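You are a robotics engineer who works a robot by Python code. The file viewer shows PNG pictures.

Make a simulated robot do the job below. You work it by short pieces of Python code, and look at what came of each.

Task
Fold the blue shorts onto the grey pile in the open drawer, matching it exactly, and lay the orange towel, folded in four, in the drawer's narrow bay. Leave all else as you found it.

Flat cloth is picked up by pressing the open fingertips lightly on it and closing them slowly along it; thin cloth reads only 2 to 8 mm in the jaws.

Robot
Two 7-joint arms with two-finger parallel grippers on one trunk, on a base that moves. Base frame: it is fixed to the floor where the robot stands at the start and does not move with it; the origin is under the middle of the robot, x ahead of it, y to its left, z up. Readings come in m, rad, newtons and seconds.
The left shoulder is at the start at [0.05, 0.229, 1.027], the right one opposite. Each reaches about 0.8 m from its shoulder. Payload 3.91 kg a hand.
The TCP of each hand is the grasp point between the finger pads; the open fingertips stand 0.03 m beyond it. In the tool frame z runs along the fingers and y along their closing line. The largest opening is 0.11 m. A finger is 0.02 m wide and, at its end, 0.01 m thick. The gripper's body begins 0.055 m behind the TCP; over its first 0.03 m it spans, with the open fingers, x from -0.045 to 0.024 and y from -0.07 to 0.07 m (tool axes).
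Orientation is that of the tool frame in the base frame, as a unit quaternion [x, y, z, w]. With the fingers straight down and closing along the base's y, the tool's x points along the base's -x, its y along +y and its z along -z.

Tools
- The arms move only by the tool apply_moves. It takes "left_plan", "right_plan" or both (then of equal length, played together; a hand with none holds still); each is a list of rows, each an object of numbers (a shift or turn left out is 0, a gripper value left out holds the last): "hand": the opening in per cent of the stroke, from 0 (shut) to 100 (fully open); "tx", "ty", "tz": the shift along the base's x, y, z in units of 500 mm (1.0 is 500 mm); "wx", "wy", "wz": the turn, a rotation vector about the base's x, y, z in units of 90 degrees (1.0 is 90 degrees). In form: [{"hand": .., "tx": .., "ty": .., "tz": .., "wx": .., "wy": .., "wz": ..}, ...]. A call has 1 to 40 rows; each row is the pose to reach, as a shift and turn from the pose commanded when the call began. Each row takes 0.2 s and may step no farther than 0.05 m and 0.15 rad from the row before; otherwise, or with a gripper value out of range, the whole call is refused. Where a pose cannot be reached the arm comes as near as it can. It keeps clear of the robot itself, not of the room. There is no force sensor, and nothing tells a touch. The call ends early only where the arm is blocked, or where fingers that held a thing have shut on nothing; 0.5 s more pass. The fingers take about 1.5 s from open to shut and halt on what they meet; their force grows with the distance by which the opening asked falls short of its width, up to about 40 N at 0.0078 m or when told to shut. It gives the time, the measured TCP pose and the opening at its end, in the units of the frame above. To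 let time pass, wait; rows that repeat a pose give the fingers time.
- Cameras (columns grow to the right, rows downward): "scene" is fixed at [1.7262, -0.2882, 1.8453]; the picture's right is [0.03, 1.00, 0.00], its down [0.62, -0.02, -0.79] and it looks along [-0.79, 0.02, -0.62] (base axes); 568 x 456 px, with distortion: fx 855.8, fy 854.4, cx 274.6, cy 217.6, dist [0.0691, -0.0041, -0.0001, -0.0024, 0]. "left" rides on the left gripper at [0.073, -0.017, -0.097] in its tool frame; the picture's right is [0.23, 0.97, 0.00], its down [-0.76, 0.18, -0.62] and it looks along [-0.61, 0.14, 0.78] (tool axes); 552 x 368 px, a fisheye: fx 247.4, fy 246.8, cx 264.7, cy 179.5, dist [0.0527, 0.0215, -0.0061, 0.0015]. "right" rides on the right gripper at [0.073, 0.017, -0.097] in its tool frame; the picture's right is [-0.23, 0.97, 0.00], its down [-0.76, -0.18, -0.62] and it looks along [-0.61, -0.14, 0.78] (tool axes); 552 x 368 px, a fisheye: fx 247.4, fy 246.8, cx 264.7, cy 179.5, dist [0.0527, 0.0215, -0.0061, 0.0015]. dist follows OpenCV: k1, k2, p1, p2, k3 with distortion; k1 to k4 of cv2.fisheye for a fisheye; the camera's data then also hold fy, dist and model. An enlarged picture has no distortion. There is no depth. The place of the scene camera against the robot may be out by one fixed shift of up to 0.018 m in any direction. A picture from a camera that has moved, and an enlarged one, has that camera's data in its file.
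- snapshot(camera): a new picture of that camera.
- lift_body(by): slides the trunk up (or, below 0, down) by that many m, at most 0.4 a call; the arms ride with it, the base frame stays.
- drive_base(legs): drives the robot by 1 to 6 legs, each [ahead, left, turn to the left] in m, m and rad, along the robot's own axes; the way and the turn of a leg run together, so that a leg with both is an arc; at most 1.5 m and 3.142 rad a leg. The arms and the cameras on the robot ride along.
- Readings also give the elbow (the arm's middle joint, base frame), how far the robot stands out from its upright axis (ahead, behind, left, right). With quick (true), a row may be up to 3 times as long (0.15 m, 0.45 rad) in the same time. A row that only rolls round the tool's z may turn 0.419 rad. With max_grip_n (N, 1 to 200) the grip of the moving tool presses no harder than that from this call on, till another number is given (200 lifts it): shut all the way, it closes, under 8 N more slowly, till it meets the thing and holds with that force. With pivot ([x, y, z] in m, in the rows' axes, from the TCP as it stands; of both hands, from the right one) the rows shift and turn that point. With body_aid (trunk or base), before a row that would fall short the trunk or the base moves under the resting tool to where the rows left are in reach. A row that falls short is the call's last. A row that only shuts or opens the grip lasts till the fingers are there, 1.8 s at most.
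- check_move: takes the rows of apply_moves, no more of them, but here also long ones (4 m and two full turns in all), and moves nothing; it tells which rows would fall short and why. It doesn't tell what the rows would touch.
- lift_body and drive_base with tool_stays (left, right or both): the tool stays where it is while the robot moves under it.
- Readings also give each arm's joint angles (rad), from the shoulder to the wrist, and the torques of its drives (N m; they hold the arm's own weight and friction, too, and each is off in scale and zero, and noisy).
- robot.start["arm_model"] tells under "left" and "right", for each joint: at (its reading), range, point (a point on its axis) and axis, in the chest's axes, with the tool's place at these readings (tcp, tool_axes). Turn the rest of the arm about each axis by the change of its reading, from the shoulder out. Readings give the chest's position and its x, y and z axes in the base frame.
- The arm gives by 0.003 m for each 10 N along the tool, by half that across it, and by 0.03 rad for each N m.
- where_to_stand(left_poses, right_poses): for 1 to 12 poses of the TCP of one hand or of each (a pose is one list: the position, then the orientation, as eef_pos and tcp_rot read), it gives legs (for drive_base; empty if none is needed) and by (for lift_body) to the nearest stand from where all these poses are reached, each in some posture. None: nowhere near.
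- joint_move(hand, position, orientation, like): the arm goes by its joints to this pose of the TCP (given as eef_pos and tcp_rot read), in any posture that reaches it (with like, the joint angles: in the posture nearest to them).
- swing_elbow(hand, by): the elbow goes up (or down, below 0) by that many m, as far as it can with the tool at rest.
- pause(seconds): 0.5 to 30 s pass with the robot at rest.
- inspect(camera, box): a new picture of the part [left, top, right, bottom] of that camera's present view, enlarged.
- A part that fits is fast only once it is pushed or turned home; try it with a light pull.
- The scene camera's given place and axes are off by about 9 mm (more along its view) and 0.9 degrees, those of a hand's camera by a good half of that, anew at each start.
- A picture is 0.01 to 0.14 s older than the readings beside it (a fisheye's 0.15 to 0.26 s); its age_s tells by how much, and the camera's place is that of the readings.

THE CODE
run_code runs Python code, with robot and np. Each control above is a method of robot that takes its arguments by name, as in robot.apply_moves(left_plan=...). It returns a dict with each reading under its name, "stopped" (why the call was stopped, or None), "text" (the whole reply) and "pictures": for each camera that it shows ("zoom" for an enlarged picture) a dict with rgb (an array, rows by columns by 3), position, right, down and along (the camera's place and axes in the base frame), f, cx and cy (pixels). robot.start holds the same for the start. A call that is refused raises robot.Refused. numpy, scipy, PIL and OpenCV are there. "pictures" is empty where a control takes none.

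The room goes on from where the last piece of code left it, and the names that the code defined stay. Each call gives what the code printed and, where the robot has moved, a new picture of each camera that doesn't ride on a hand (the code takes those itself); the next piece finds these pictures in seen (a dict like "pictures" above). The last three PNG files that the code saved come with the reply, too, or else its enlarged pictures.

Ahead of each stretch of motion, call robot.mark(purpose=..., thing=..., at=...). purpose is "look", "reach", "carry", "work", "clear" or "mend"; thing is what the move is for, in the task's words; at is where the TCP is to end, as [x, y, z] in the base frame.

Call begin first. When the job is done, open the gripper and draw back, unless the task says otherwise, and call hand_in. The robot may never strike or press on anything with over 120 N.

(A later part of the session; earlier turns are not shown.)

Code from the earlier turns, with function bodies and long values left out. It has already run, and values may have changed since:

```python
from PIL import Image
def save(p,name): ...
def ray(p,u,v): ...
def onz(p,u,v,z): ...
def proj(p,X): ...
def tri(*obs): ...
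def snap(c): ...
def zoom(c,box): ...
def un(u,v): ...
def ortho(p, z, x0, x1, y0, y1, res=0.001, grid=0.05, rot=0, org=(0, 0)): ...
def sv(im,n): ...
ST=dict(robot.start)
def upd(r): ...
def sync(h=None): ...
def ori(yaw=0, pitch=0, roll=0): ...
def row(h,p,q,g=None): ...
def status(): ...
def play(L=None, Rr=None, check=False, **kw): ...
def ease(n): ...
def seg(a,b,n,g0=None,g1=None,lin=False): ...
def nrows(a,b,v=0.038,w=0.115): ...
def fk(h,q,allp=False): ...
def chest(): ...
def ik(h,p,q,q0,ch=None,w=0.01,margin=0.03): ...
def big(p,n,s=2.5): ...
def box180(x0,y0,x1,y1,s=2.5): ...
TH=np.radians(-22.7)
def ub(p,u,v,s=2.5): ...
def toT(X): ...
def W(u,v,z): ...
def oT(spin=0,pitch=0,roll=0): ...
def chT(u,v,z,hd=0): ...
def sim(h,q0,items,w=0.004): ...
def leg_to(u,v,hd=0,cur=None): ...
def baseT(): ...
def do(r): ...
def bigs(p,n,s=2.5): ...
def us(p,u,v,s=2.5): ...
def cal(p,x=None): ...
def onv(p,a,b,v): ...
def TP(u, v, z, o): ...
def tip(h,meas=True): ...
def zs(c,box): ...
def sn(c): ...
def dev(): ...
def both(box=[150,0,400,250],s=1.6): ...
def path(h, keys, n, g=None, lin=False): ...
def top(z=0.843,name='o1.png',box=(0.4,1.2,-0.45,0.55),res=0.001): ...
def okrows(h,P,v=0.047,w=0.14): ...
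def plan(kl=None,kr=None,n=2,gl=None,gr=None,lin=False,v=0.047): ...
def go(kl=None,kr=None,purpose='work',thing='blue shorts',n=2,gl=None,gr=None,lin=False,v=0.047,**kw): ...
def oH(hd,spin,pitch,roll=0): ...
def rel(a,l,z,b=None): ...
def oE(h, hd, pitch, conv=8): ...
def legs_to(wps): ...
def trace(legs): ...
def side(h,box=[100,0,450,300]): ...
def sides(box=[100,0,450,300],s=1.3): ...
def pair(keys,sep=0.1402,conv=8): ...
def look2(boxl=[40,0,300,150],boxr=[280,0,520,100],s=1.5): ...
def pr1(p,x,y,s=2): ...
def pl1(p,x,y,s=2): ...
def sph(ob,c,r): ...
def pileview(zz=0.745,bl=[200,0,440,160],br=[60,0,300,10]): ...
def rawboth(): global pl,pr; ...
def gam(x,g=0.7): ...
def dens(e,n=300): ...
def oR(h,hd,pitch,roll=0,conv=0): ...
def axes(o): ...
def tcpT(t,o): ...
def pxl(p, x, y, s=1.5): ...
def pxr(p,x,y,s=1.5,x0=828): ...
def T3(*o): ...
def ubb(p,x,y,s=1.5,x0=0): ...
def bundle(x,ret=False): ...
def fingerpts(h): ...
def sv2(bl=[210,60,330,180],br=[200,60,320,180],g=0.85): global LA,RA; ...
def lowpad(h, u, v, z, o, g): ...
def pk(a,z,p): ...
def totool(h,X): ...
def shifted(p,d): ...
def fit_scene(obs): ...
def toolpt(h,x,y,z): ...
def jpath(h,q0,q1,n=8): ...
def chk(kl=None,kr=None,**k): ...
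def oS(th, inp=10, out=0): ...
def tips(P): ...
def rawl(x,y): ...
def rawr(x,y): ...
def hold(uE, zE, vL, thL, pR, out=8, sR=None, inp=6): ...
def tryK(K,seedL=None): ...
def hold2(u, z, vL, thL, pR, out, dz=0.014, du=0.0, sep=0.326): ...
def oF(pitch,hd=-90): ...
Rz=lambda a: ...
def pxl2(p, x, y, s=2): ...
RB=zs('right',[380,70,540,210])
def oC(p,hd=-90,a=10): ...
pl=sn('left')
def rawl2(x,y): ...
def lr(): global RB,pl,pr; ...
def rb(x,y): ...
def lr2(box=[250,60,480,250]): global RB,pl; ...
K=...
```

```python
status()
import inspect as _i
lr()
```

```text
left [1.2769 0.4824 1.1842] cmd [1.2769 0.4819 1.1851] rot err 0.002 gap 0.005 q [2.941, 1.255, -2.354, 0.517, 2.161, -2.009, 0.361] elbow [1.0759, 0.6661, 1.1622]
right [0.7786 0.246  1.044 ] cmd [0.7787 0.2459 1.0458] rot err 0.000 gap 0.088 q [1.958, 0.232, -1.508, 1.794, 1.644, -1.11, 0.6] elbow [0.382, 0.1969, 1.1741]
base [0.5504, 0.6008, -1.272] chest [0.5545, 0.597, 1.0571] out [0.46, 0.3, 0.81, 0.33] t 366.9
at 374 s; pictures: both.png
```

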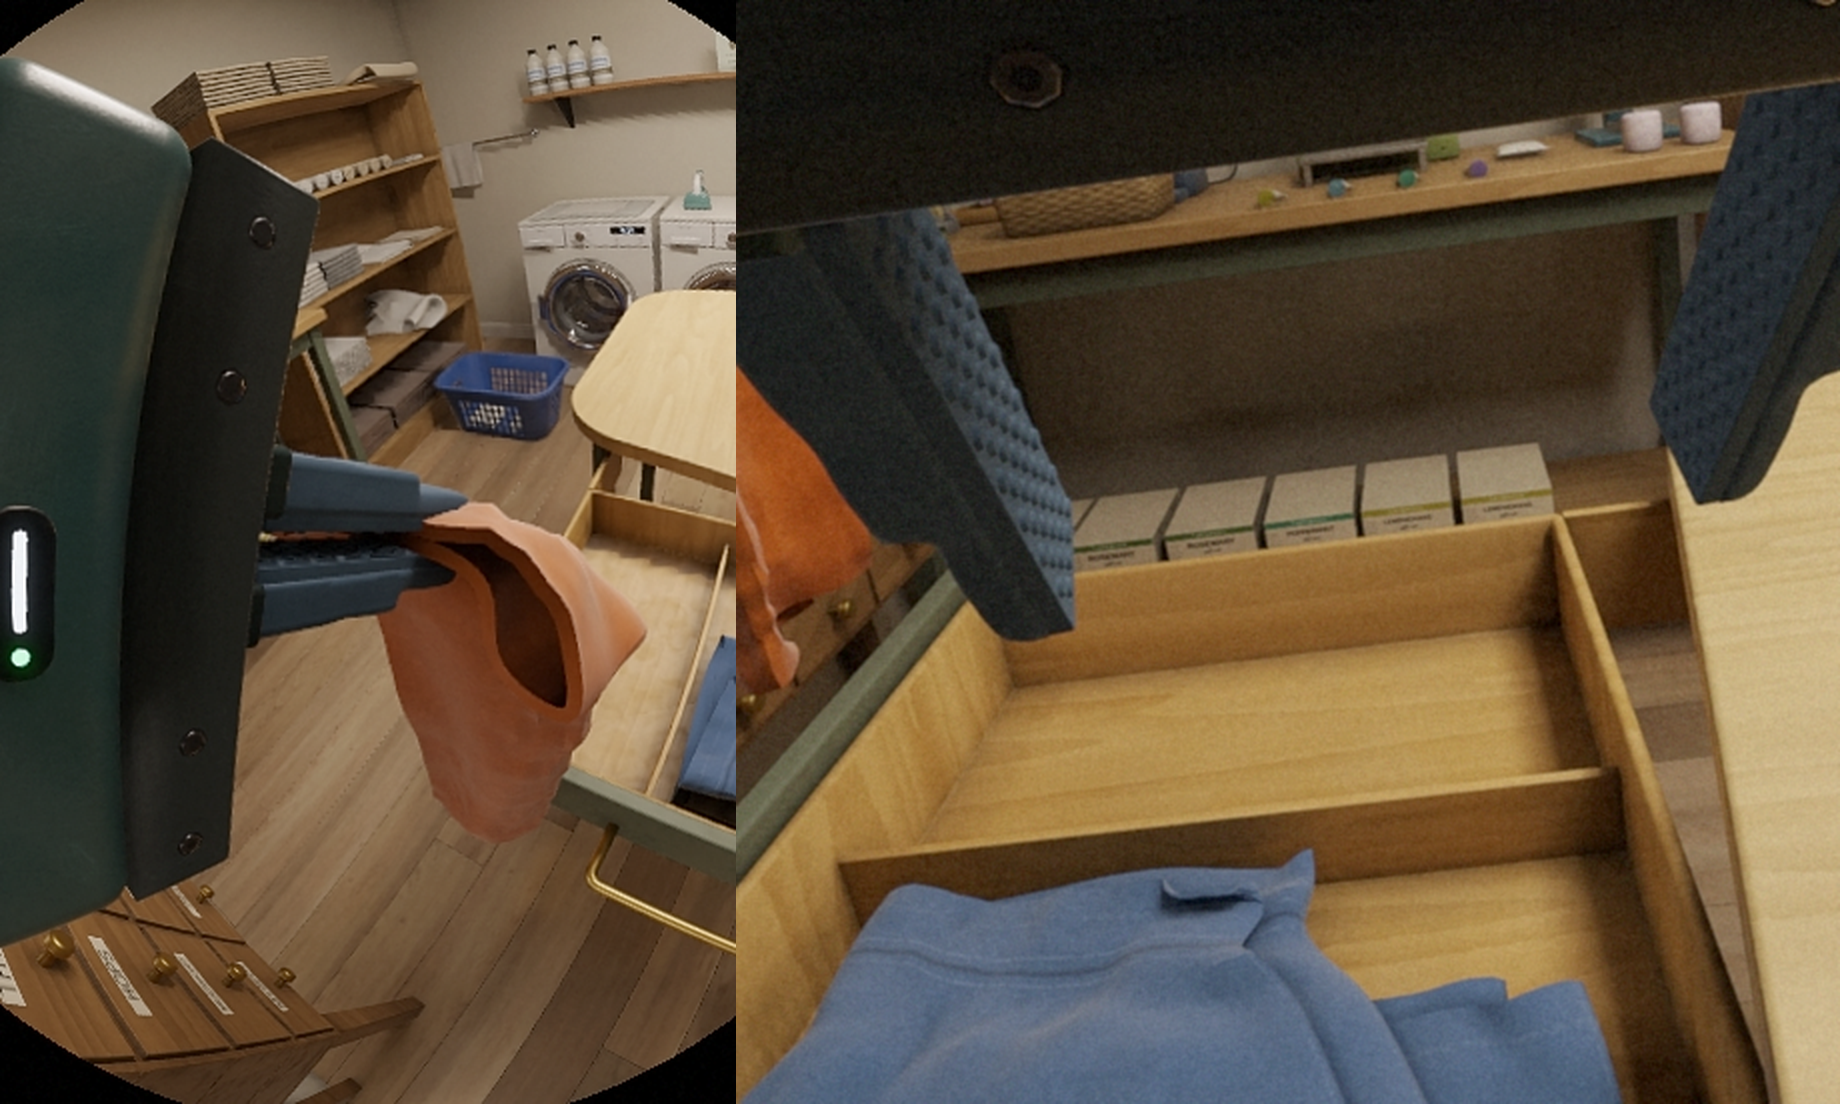

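```python
am=robot.start['arm_model']['left']
print(type(am), am.keys() if isinstance(am,dict) else len(am))
print(str(am)[:1500])
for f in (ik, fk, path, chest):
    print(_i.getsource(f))
print(baseT())
```

```text
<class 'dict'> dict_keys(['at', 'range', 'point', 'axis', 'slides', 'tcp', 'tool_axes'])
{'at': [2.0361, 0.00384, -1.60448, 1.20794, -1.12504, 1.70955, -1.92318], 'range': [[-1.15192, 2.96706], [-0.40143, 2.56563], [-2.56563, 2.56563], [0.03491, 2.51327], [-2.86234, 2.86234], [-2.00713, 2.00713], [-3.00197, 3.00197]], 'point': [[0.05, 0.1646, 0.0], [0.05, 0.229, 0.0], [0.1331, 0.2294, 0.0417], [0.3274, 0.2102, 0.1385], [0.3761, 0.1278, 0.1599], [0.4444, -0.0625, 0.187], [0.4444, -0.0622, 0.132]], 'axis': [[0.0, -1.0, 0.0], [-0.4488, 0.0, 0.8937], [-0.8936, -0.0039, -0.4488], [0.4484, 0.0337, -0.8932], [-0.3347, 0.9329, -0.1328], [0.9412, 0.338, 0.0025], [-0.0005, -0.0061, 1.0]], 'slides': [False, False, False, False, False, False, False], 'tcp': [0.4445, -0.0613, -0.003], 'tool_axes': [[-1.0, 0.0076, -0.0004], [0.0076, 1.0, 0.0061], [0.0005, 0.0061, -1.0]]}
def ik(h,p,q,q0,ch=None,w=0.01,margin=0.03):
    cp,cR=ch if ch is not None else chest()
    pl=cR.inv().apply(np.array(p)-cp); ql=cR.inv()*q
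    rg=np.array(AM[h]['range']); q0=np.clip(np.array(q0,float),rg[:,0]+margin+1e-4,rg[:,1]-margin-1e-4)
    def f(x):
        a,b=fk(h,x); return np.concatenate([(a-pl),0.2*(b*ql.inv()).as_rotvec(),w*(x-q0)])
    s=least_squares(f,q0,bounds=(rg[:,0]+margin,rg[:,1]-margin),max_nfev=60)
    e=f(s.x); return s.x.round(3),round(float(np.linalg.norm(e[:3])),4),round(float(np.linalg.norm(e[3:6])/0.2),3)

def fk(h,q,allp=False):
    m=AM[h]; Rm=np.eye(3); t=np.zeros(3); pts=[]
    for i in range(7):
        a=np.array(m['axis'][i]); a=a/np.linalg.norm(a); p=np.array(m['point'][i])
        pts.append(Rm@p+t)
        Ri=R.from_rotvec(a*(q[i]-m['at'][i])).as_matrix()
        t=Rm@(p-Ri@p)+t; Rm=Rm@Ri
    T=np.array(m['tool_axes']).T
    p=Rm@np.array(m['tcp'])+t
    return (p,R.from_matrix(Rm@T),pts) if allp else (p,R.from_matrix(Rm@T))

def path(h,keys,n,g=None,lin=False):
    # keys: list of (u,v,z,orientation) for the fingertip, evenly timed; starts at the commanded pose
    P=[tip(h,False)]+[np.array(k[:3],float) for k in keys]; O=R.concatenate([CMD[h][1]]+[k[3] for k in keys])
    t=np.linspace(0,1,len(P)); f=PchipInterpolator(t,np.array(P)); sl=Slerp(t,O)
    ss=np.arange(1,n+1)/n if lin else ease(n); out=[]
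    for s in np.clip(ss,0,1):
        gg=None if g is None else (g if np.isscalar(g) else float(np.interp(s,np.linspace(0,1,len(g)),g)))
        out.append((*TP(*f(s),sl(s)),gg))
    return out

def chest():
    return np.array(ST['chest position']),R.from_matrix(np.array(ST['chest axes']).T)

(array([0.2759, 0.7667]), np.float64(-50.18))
at 374 s; pictures: none, as the robot has not moved
```

```python
def ck(keys,n=2,lin=False):
    PL,_=plan(keys,None,n=n,lin=lin)
    t=robot.check_move(left_plan=[row('left',*x) for x in PL])['text']
    return len(PL),t[:420]
tests={
 'A':[(0.985,0.92,1.155,oC(48,-78,0)),(0.98,0.945,1.135,oC(48,-70,0)),(0.98,0.945,1.095,oC(48,-70,0))],
 'B':[(0.975,0.925,1.15,oC(52,-80,0)),(0.975,0.945,1.13,oC(55,-74,0)),(0.98,0.945,1.095,oC(55,-74,0))],
 'C':[(0.985,0.925,1.145,oC(48,-84,0)),(0.985,0.94,1.12,oC(48,-80,0)),(0.985,0.94,1.09,oC(48,-80,0))],
 'D':[(0.985,0.925,1.15,oC(42,-82,0)),(0.985,0.945,1.13,oC(38,-76,0)),(0.985,0.945,1.095,oC(38,-76,0))],
}
for k,v in tests.items(): print(k,ck(v))
q0=np.array(ST['left_joint_pos'] if 'left_joint_pos' in ST else [2.941, 1.255, -2.354, 0.517, 2.161, -2.009, 0.361])
ch=chest()
for k,v in tests.items():
    print(k)
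    q=q0
    for (u,vv,z,o) in v:
        p,_=TP(u,vv,z,o)
        q,e1,e2=ik('left',p,o,q,ch,w=0.002,margin=0.0); print(q,e1,e2)
```

```text
A (5, 'every row is in reach')
B (4, 'every row is in reach')
C (2, 'every row is in reach')
D (4, 'left hand would fall short: row 1, 2, 3, 4 (row 1: joint 1, 6 at its end (1 is at the shoulder); short by 0.005 m and 0.035 rad; another posture of the arm reaches the last pose; with body_aid the robot looks for a place from which the rows are in reach)')
A
[ 2.967  1.508 -1.935  0.937  1.764 -1.979  0.742] 0.0 0.0
[ 2.967  1.643 -1.791  1.112  1.6   -2.003  0.864] 0.0 0.0
[ 2.956  1.758 -1.797  1.214  1.579 -1.979  0.852] 0.0 0.0
B
[ 2.967  1.575 -1.868  0.985  1.781 -1.996  0.744] 0.0 0.0
[ 2.967  1.706 -1.756  1.116  1.682 -1.979  0.814] 0.0 0.0
[ 2.954  1.791 -1.775  1.169  1.668 -1.947  0.778] 0.0 0.0
C
[ 2.967  1.475 -2.007  0.827  1.833 -2.007  0.597] 0.0012 0.004
[ 2.618  1.592 -1.57   0.952  1.726 -2.007  0.657] 0.0005 0.003
[ 2.597  1.672 -1.608  1.031  1.754 -1.961  0.646] 0.0 0.0
D
[ 2.967  1.421 -2.055  0.824  1.792 -2.007  0.618] 0.0052 0.015
[ 2.967  1.502 -1.978  0.936  1.631 -2.007  0.699] 0.012 0.035
[ 2.097  1.616 -1.139  1.054  1.645 -2.007  0.713] 0.0005 0.003
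at 374 s; pictures: scene
```

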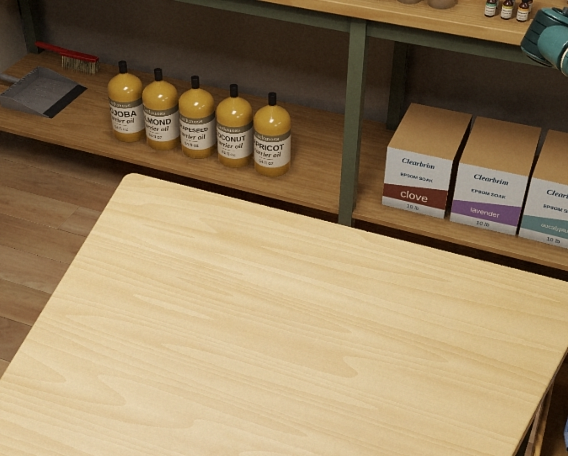

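```python
status()
keys=[(0.985,0.925,1.147,oC(49,-82,0)),(0.985,0.945,1.125,oC(50,-77,0)),(0.987,0.945,1.09,oC(50,-78,0))]
print(ck(keys,n=7))
r=go(keys,None,purpose='carry',thing='orange towel',n=7)
status(); print(tip('left'))
lr2([250,60,550,330])
```

```text
left [1.2769 0.4824 1.1842] cmd [1.2769 0.4819 1.1851] rot err 0.002 gap 0.005 q [2.941, 1.255, -2.354, 0.517, 2.161, -2.009, 0.361] elbow [1.0759, 0.6661, 1.1622]
right [0.7786 0.246  1.044 ] cmd [0.7787 0.2459 1.0458] rot err 0.000 gap 0.088 q [1.958, 0.232, -1.508, 1.794, 1.644, -1.11, 0.6] elbow [0.382, 0.1969, 1.1741]
base [0.5504, 0.6008, -1.272] chest [0.5545, 0.597, 1.0571] out [0.46, 0.3, 0.81, 0.33] t 366.9
(7, 'every row is in reach')
left [1.2789 0.5141 1.1087] cmd [1.2795 0.5135 1.1093] rot err 0.006 gap 0.005 q [2.697, 1.705, -1.662, 1.056, 1.73, -1.948, 0.675] elbow [1.0821, 0.713, 1.037]
right [0.7785 0.246  1.0444] cmd [0.7787 0.2459 1.0458] rot err 0.000 gap 0.088 q [1.958, 0.232, -1.508, 1.792, 1.644, -1.11, 0.6] elbow [0.382, 0.1969, 1.1741]
base [0.5504, 0.6008, -1.272] chest [0.5544, 0.5971, 1.0573] out [0.46, 0.3, 0.79, 0.33] t 376.0
[0.9864 0.9453 1.0895]
at 377 s; pictures: scene, both.png
```

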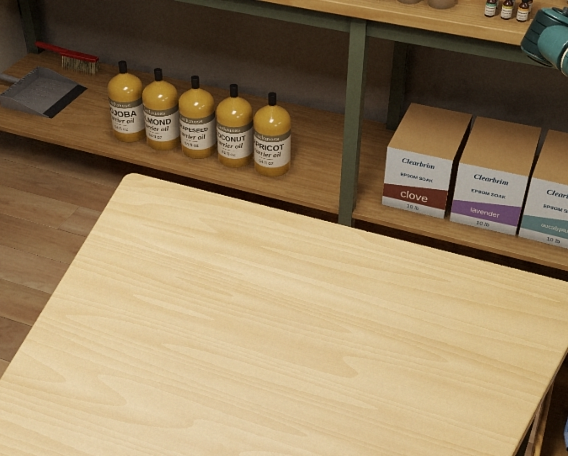

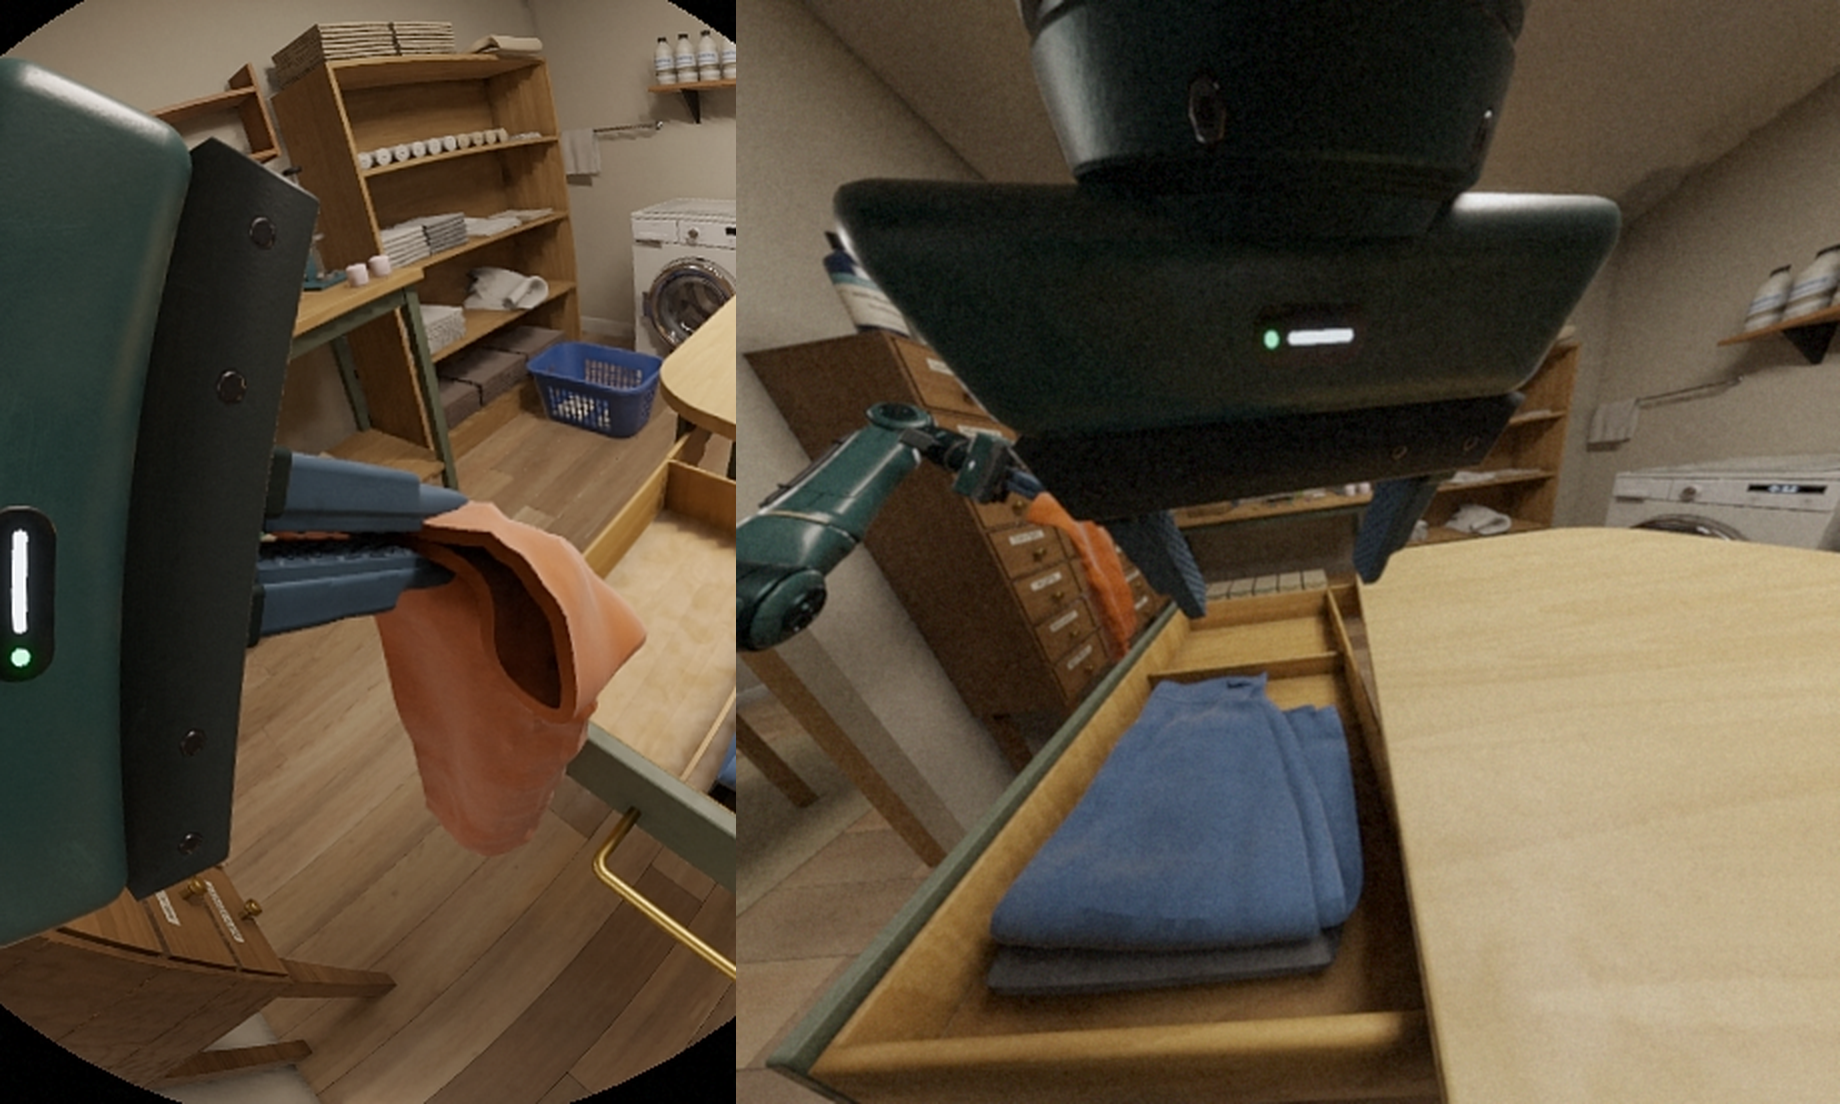

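```python
keys=[(0.992,0.885,1.08,oC(50,-82,0)),(0.997,0.82,1.05,oC(50,-88,0)),(0.997,0.76,1.0,oC(50,-90,2)),(0.997,0.70,0.955,oC(48,-90,4)),(0.997,0.64,0.94,oC(46,-90,4))]
print(ck(keys,n=16))
r=go(keys,None,purpose='carry',thing='orange towel',n=16)
status(); print(tip('left'))
lr()
```

```text
(16, 'every row is in reach')
left [1.1768 0.2248 0.961 ] cmd [1.177  0.2247 0.9608] rot err 0.004 gap 0.005 q [2.061, 1.288, -2.124, 1.18, 2.429, -1.108, 0.527] elbow [1.0961, 0.609, 1.096]
right [0.7786 0.246  1.0441] cmd [0.7787 0.2459 1.0458] rot err 0.000 gap 0.088 q [1.958, 0.232, -1.508, 1.794, 1.644, -1.11, 0.6] elbow [0.382, 0.1969, 1.1741]
base [0.5504, 0.6007, -1.272] chest [0.5544, 0.597, 1.0573] out [0.56, 0.3, 0.64, 0.33] t 384.6
[0.9968 0.6399 0.9403]
at 385 s; pictures: scene, both.png
```

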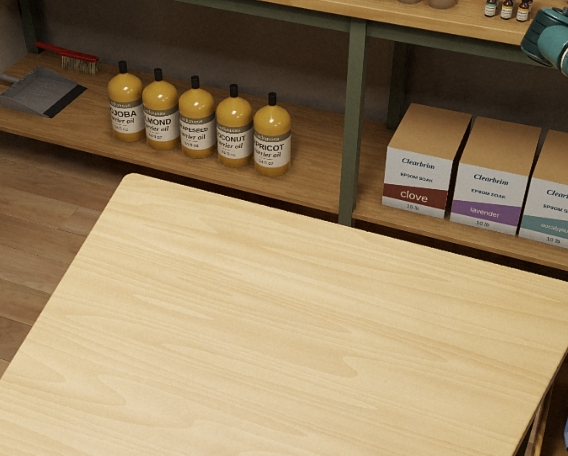

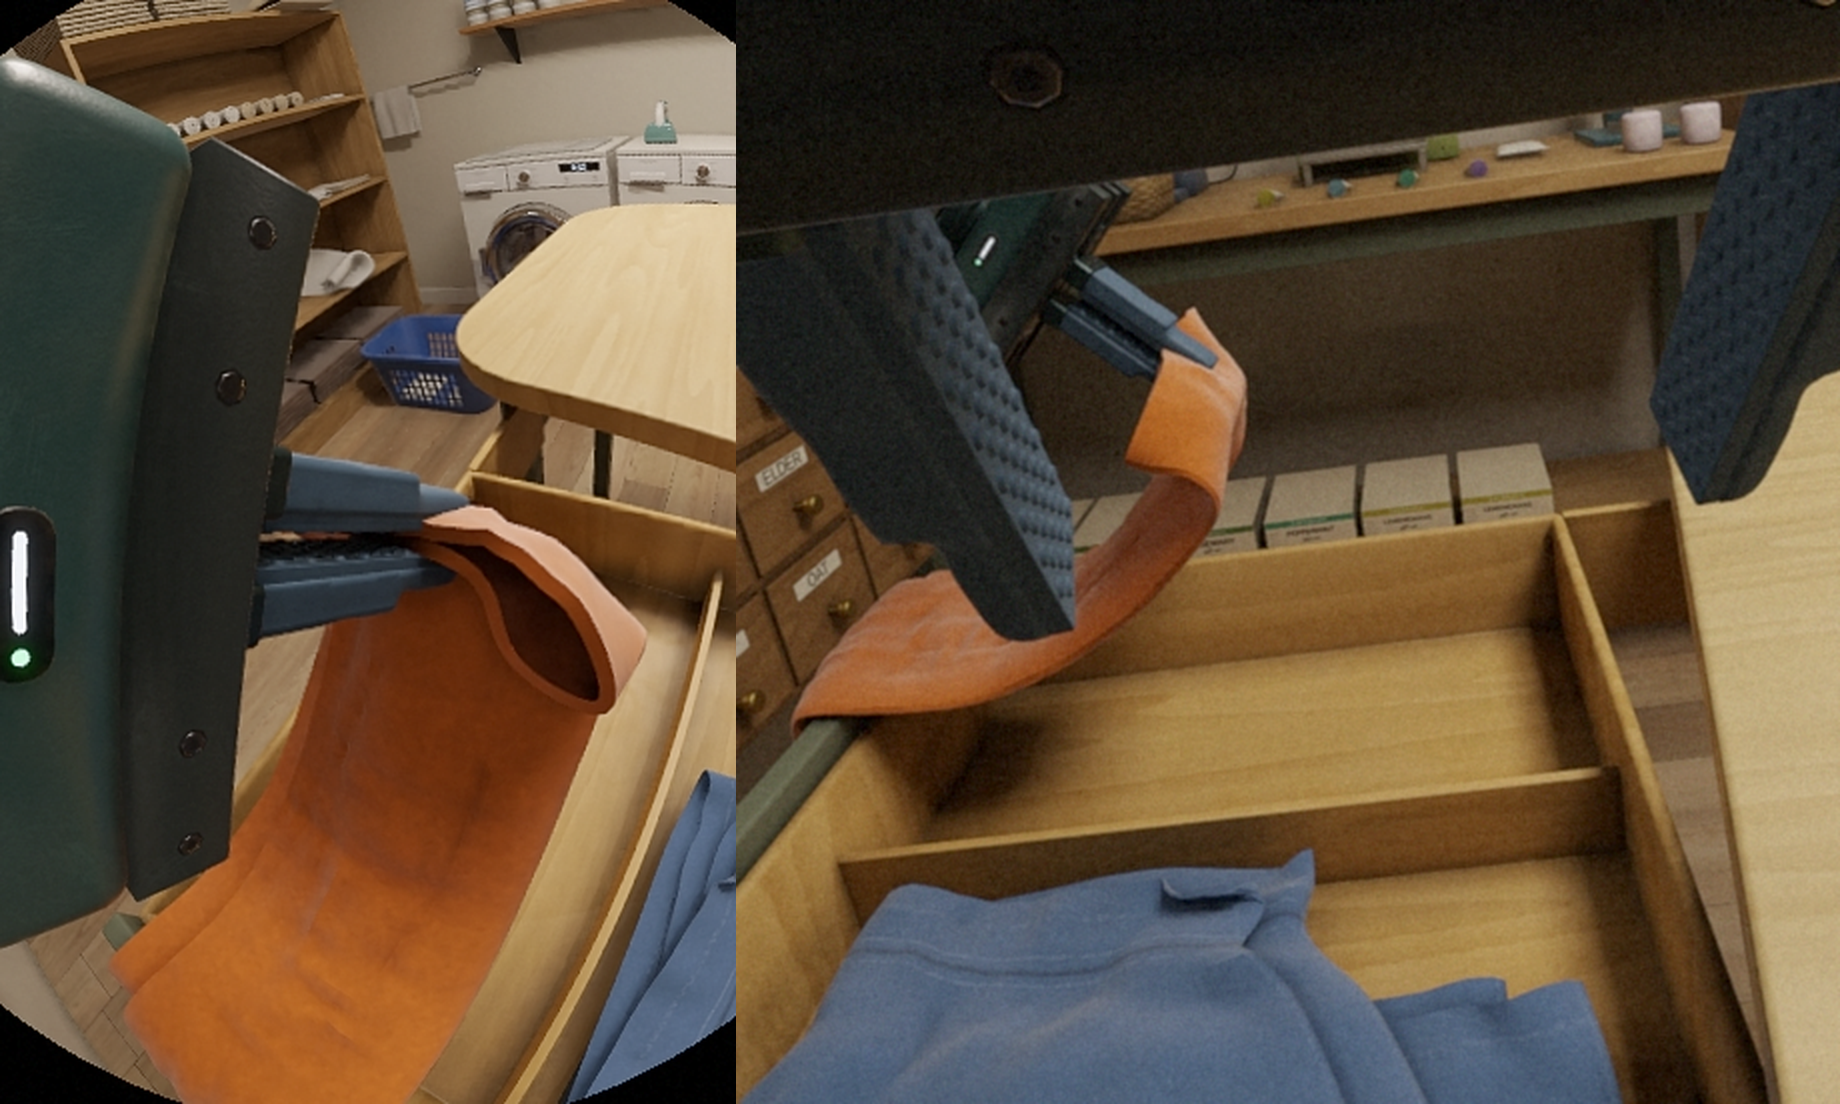

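```python
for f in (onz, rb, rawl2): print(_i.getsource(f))
print('near edge on rim',onz(RB,*rb(835,714),0.808) if True else '')
print('far edge on rim',onz(RB,*rb(930,572),0.812))
print('divider/wall',onz(RB,*rb(842,857),0.757),'far corner',onz(RB,*rb(1015,685),0.713))
print('L far edge',onz(pl,*rawl2(112,965),0.81),onz(pl,*rawl2(240,828),0.81),'inner edge',onz(pl,*rawl2(130,1000),0.812))
```

```text
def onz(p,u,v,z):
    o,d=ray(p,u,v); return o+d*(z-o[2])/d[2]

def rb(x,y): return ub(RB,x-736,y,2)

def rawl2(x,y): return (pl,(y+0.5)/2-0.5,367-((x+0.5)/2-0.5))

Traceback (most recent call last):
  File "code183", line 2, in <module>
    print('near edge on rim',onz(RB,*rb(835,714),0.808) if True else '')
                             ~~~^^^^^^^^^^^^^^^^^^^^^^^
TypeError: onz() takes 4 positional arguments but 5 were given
at 385 s; pictures: none, as the robot has not moved
```

```python
def zT(t,z): return toT(onz(*t,z)).round(3)
print('near edge on rim',zT(rb(835,714),0.808))
print('far edge on rim',zT(rb(930,572),0.812))
print('divider/wall',zT(rb(842,857),0.757),'far corner',zT(rb(1015,685),0.713))
print('L far edge',zT(rawl2(112,965),0.81),zT(rawl2(240,828),0.81),'inner edge',zT(rawl2(130,1000),0.812))
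```

```text
near edge on rim [0.957 0.841 0.808]
far edge on rim [1.105 0.855 0.812]
divider/wall [0.914 0.829 0.757] far corner [1.121 0.828 0.713]
L far edge [1.085 0.849 0.81 ] [1.075 0.749 0.81 ] inner edge [1.064 0.852 0.812]
at 385 s; pictures: none, as the robot has not moved
```

```python
keys=[(0.987,0.585,0.925,oC(42,-90,5)),(0.985,0.535,0.915,oC(36,-90,5))]
print(ck(keys,n=9))
r=go(keys,None,purpose='carry',thing='orange towel',n=9)
status(); print(tip('left'))
lr()
```

```text
(9, 'every row is in reach')
left [1.1244 0.1286 0.9393] cmd [1.1244 0.1286 0.9392] rot err 0.008 gap 0.005 q [1.874, 0.948, -2.023, 0.986, 2.347, -1.11, 0.707] elbow [1.074, 0.5039, 1.109]
right [0.7786 0.2461 1.0442] cmd [0.7787 0.2459 1.0458] rot err 0.000 gap 0.088 q [1.957, 0.232, -1.511, 1.796, 1.641, -1.108, 0.602] elbow [0.3819, 0.1969, 1.1751]
base [0.5504, 0.6007, -1.272] chest [0.5545, 0.597, 1.0584] out [0.64, 0.3, 0.55, 0.33] t 387.1
[0.9851 0.535  0.9151]
at 388 s; pictures: scene, both.png
```

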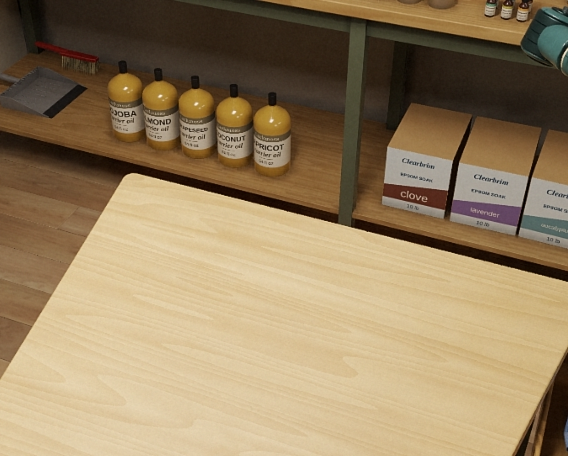

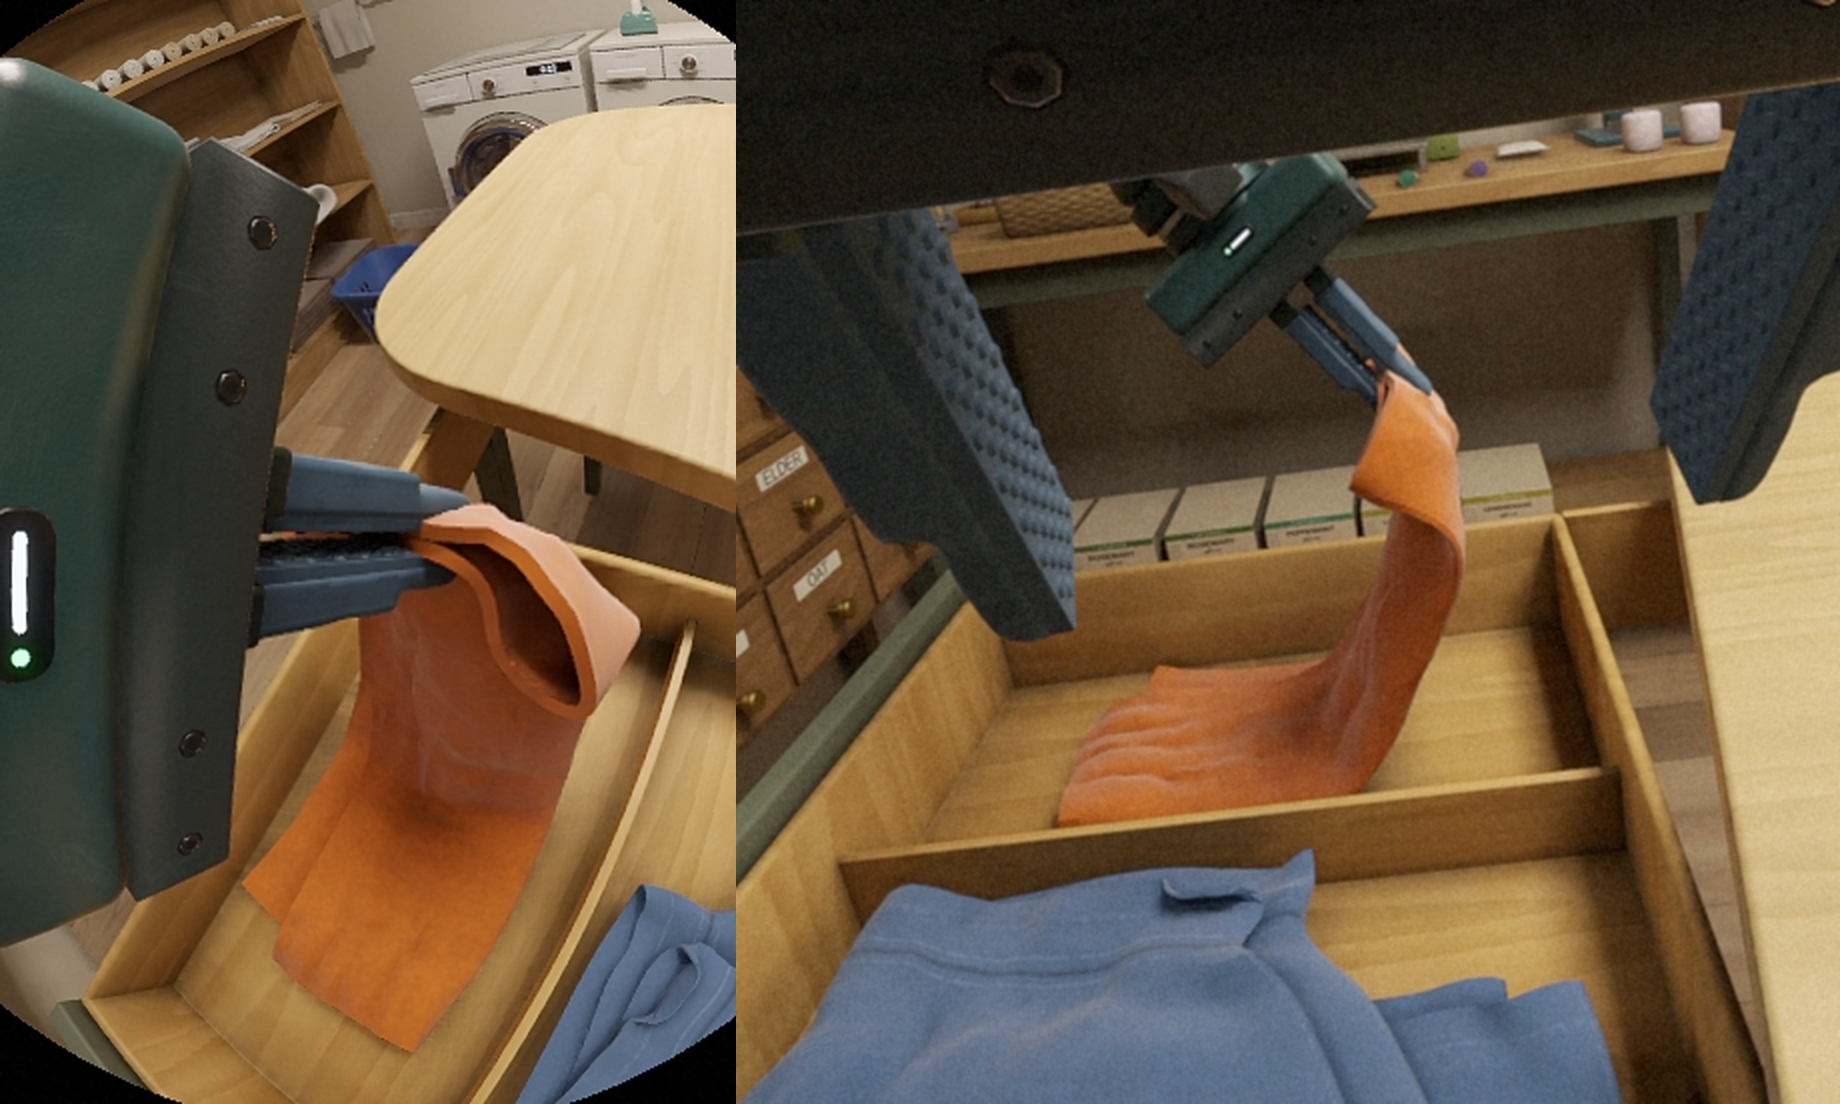

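```python
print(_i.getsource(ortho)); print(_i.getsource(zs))
for nm,xy in dict(near_corner=(412,1050),top_far_corner=(275,955),under_far_corner=(245,885),mid_end=(330,1005),near_edge=(520,890),far_edge=(340,745),floor_corner=(177,988)).items():
    print(nm,zT(rawl2(*xy),0.718))
print('R',zT(rb(1158,668),0.718),zT(rb(1110,705),0.72),zT(rb(1060,810),0.72))
ZL=zs('left',[330,110,552,290])
im=Image.fromarray(np.rot90(gam(ZL['rgb'],0.85),-1)); im=im.resize((im.width*2,im.height*2),Image.LANCZOS); im.save('zl.png')
o=ortho(pl,0.718,0.86,1.14,0.44,0.86,rot=TH,res=0.0005)
print(type(o))
(o if isinstance(o,Image.Image) else Image.fromarray(o)).save('o.png')
```

```text
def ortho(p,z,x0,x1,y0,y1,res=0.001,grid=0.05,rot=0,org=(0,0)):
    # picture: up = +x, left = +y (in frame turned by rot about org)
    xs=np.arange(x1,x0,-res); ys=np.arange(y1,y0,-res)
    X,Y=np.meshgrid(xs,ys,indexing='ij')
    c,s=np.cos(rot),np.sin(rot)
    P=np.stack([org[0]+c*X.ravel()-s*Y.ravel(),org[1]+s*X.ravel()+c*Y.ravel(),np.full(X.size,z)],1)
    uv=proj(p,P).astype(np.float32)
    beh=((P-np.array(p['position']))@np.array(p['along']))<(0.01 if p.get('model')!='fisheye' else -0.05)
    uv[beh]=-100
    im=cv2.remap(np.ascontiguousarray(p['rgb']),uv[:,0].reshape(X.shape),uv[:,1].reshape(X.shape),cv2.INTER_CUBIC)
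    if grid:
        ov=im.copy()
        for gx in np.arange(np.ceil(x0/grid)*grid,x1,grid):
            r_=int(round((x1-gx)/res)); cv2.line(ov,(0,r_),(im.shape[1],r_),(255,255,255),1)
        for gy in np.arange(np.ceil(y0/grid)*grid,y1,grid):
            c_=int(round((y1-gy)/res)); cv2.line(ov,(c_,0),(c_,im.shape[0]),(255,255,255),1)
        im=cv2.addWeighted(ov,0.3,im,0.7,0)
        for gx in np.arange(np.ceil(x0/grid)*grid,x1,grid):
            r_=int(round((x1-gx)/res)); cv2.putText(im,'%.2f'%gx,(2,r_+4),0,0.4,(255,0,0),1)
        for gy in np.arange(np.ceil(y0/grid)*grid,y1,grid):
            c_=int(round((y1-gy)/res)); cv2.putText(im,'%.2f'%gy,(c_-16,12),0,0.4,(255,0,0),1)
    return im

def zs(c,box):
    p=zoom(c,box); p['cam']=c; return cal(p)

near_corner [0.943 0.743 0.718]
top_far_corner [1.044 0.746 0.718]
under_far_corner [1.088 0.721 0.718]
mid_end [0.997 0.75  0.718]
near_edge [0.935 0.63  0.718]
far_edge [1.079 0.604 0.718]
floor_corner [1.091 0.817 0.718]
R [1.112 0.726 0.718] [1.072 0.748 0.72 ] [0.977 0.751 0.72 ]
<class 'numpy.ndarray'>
at 388 s; pictures: zl.png, o.png
```

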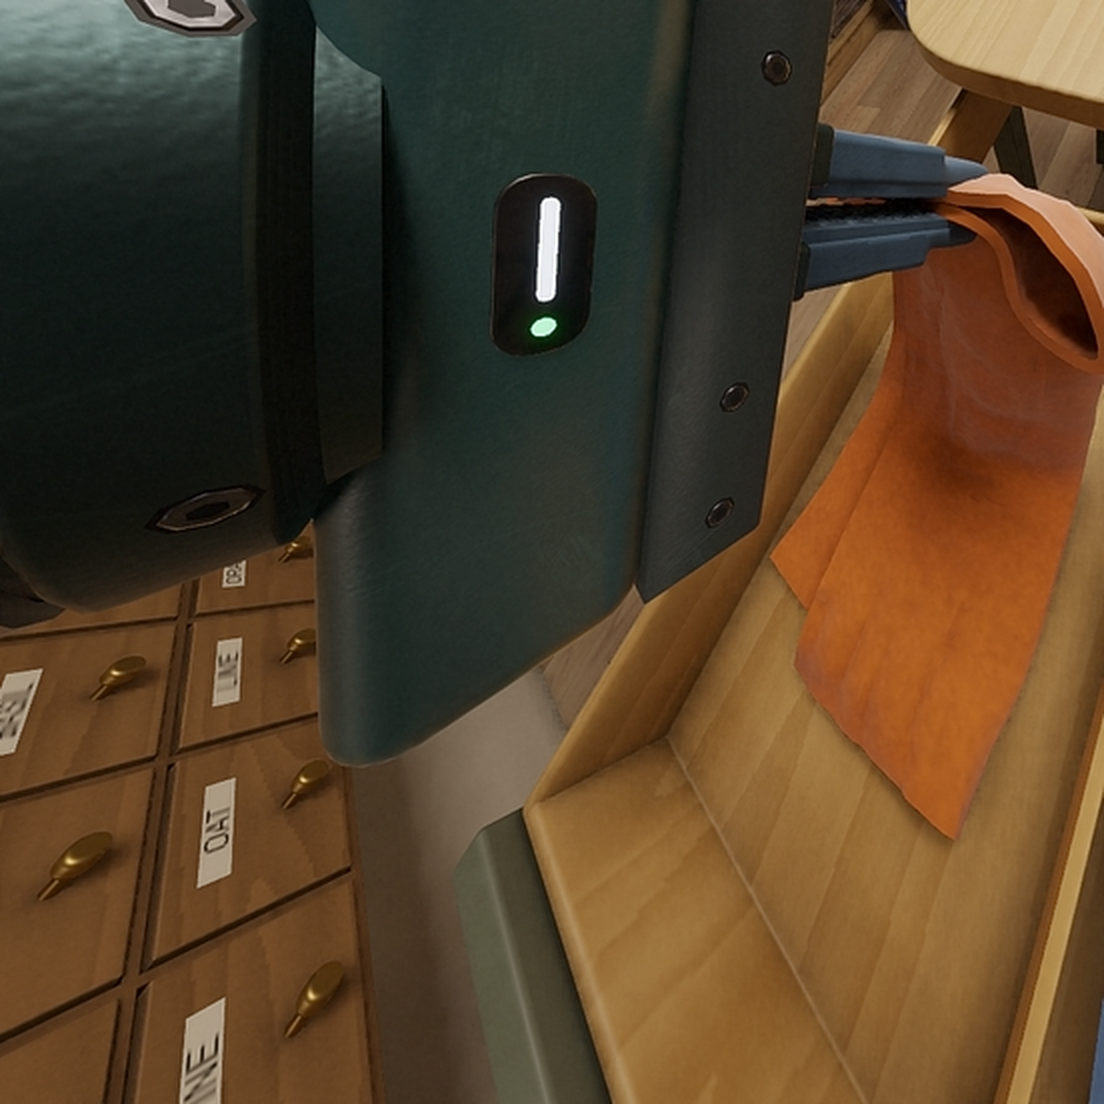

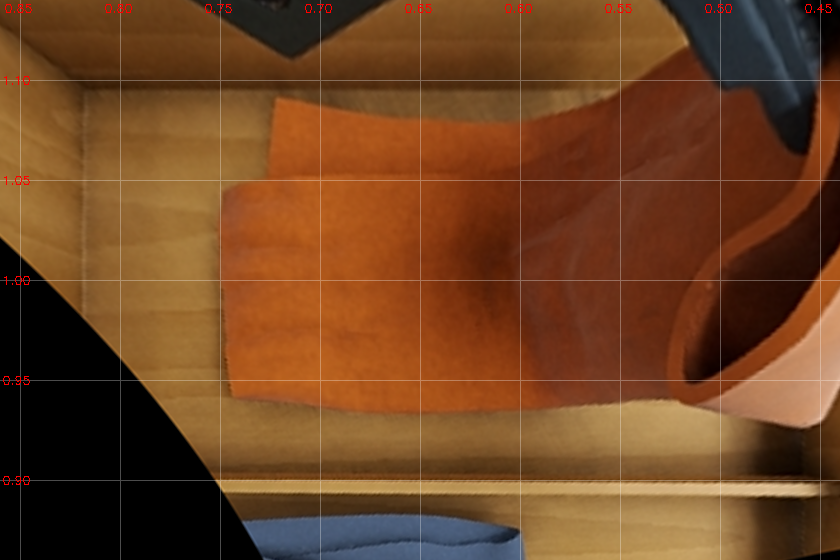

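```python
def onu(t,u):
    o,d=ray(*t); o=toT(o); d=toT(d)
    return o+d*(u-o[0])/d[0]
pts=[(1352,487),(1400,505),(1440,530),(1461,565),(1455,610),(1432,665),(1405,725),(1365,788)]
P=np.array([onu(rb(*p),0.945) for p in pts]); print(P.round(3))
P=np.vstack([P,[0.945,0.64,0.72],[0.945,0.745,0.718]])
print(np.linalg.norm(np.diff(P,axis=0),axis=1).sum())
print('tri corners')
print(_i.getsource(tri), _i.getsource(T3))
Z2=zs('right',[280,75,380,150])
im=Image.fromarray(gam(Z2['rgb'],0.85)[::-1,::-1]); im=im.resize((im.width*2,im.height*2),Image.LANCZOS); im.save('z2.png')
```

```text
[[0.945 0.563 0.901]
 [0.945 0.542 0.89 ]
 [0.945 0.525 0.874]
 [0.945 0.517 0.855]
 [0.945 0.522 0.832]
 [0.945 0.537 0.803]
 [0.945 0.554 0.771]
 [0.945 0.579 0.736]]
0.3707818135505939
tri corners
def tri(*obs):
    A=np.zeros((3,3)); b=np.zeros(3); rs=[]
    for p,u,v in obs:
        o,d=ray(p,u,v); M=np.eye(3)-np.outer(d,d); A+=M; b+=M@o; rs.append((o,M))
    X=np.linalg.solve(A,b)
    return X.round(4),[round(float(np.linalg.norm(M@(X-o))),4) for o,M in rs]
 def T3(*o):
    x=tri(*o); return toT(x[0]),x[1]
at 388 s; pictures: z2.png
```

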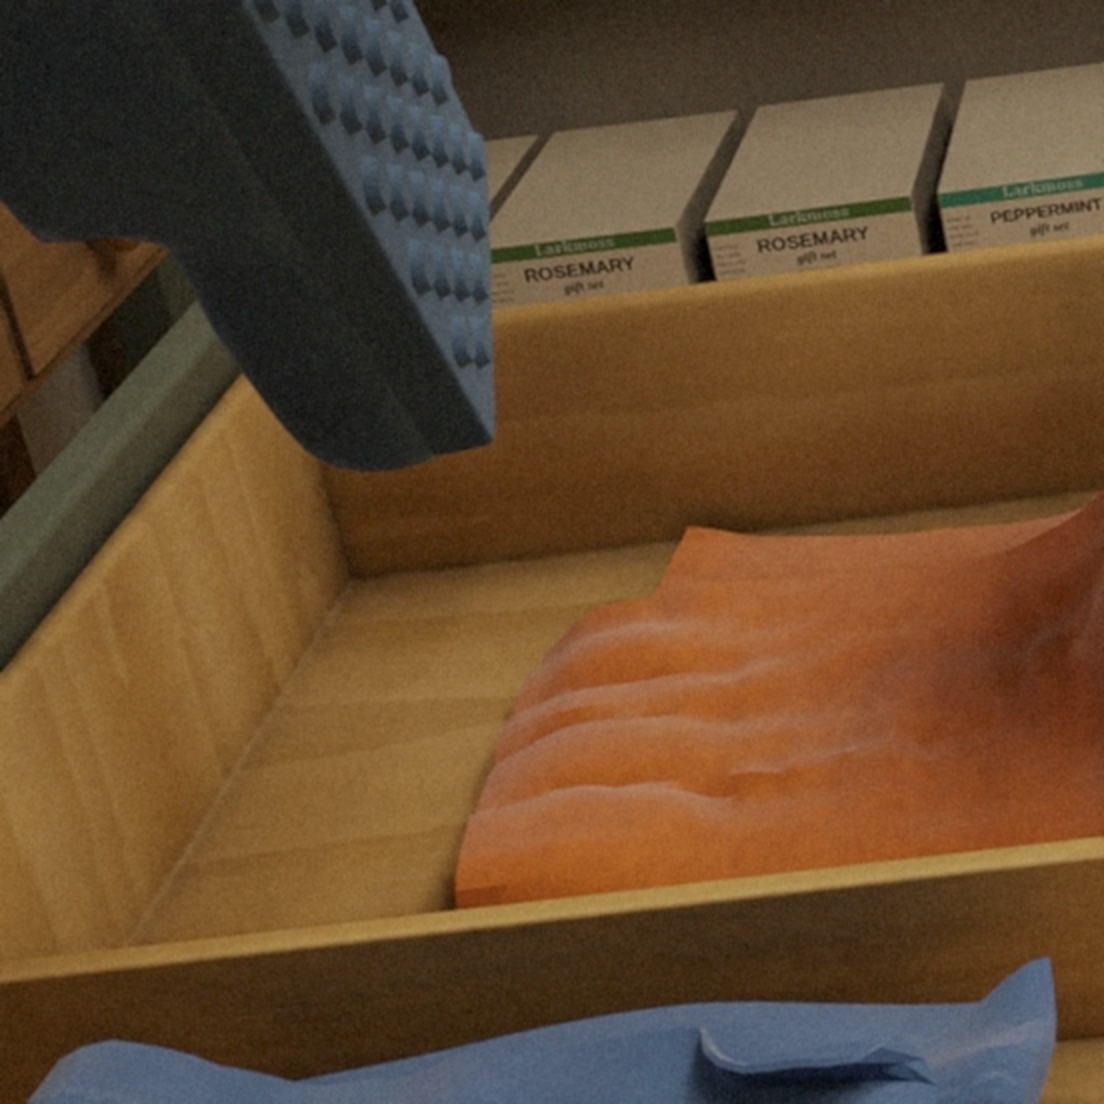

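```python
keys=[(0.99,0.55,0.955,oC(36,-90,6)),(0.996,0.565,0.99,oC(36,-90,7))]
print(ck(keys,n=8))
r=go(keys,None,purpose='work',thing='orange towel',n=8)
status(); print(tip('left'))
lr()
def ob(p,z=0.718):
    Image.fromarray(gam(ortho(p,z,0.86,1.14,0.44,0.86,rot=TH,res=0.0004),0.85)).save('o.png')
ob(pl)
```

```text
(8, 'every row is in reach')
left [1.147  0.1511 1.0132] cmd [1.147  0.1516 1.0141] rot err 0.009 gap 0.005 q [2.002, 0.937, -2.019, 0.853, 2.368, -1.33, 0.675] elbow [1.0702, 0.509, 1.1329]
right [0.7786 0.246  1.0441] cmd [0.7787 0.2459 1.0458] rot err 0.000 gap 0.088 q [1.957, 0.232, -1.51, 1.794, 1.642, -1.108, 0.6] elbow [0.3819, 0.1969, 1.1751]
base [0.5504, 0.6008, -1.272] chest [0.5544, 0.5969, 1.0579] out [0.63, 0.3, 0.58, 0.33] t 390.5
[0.9964 0.5645 0.9891]
at 391 s; pictures: scene, both.png, o.png
```

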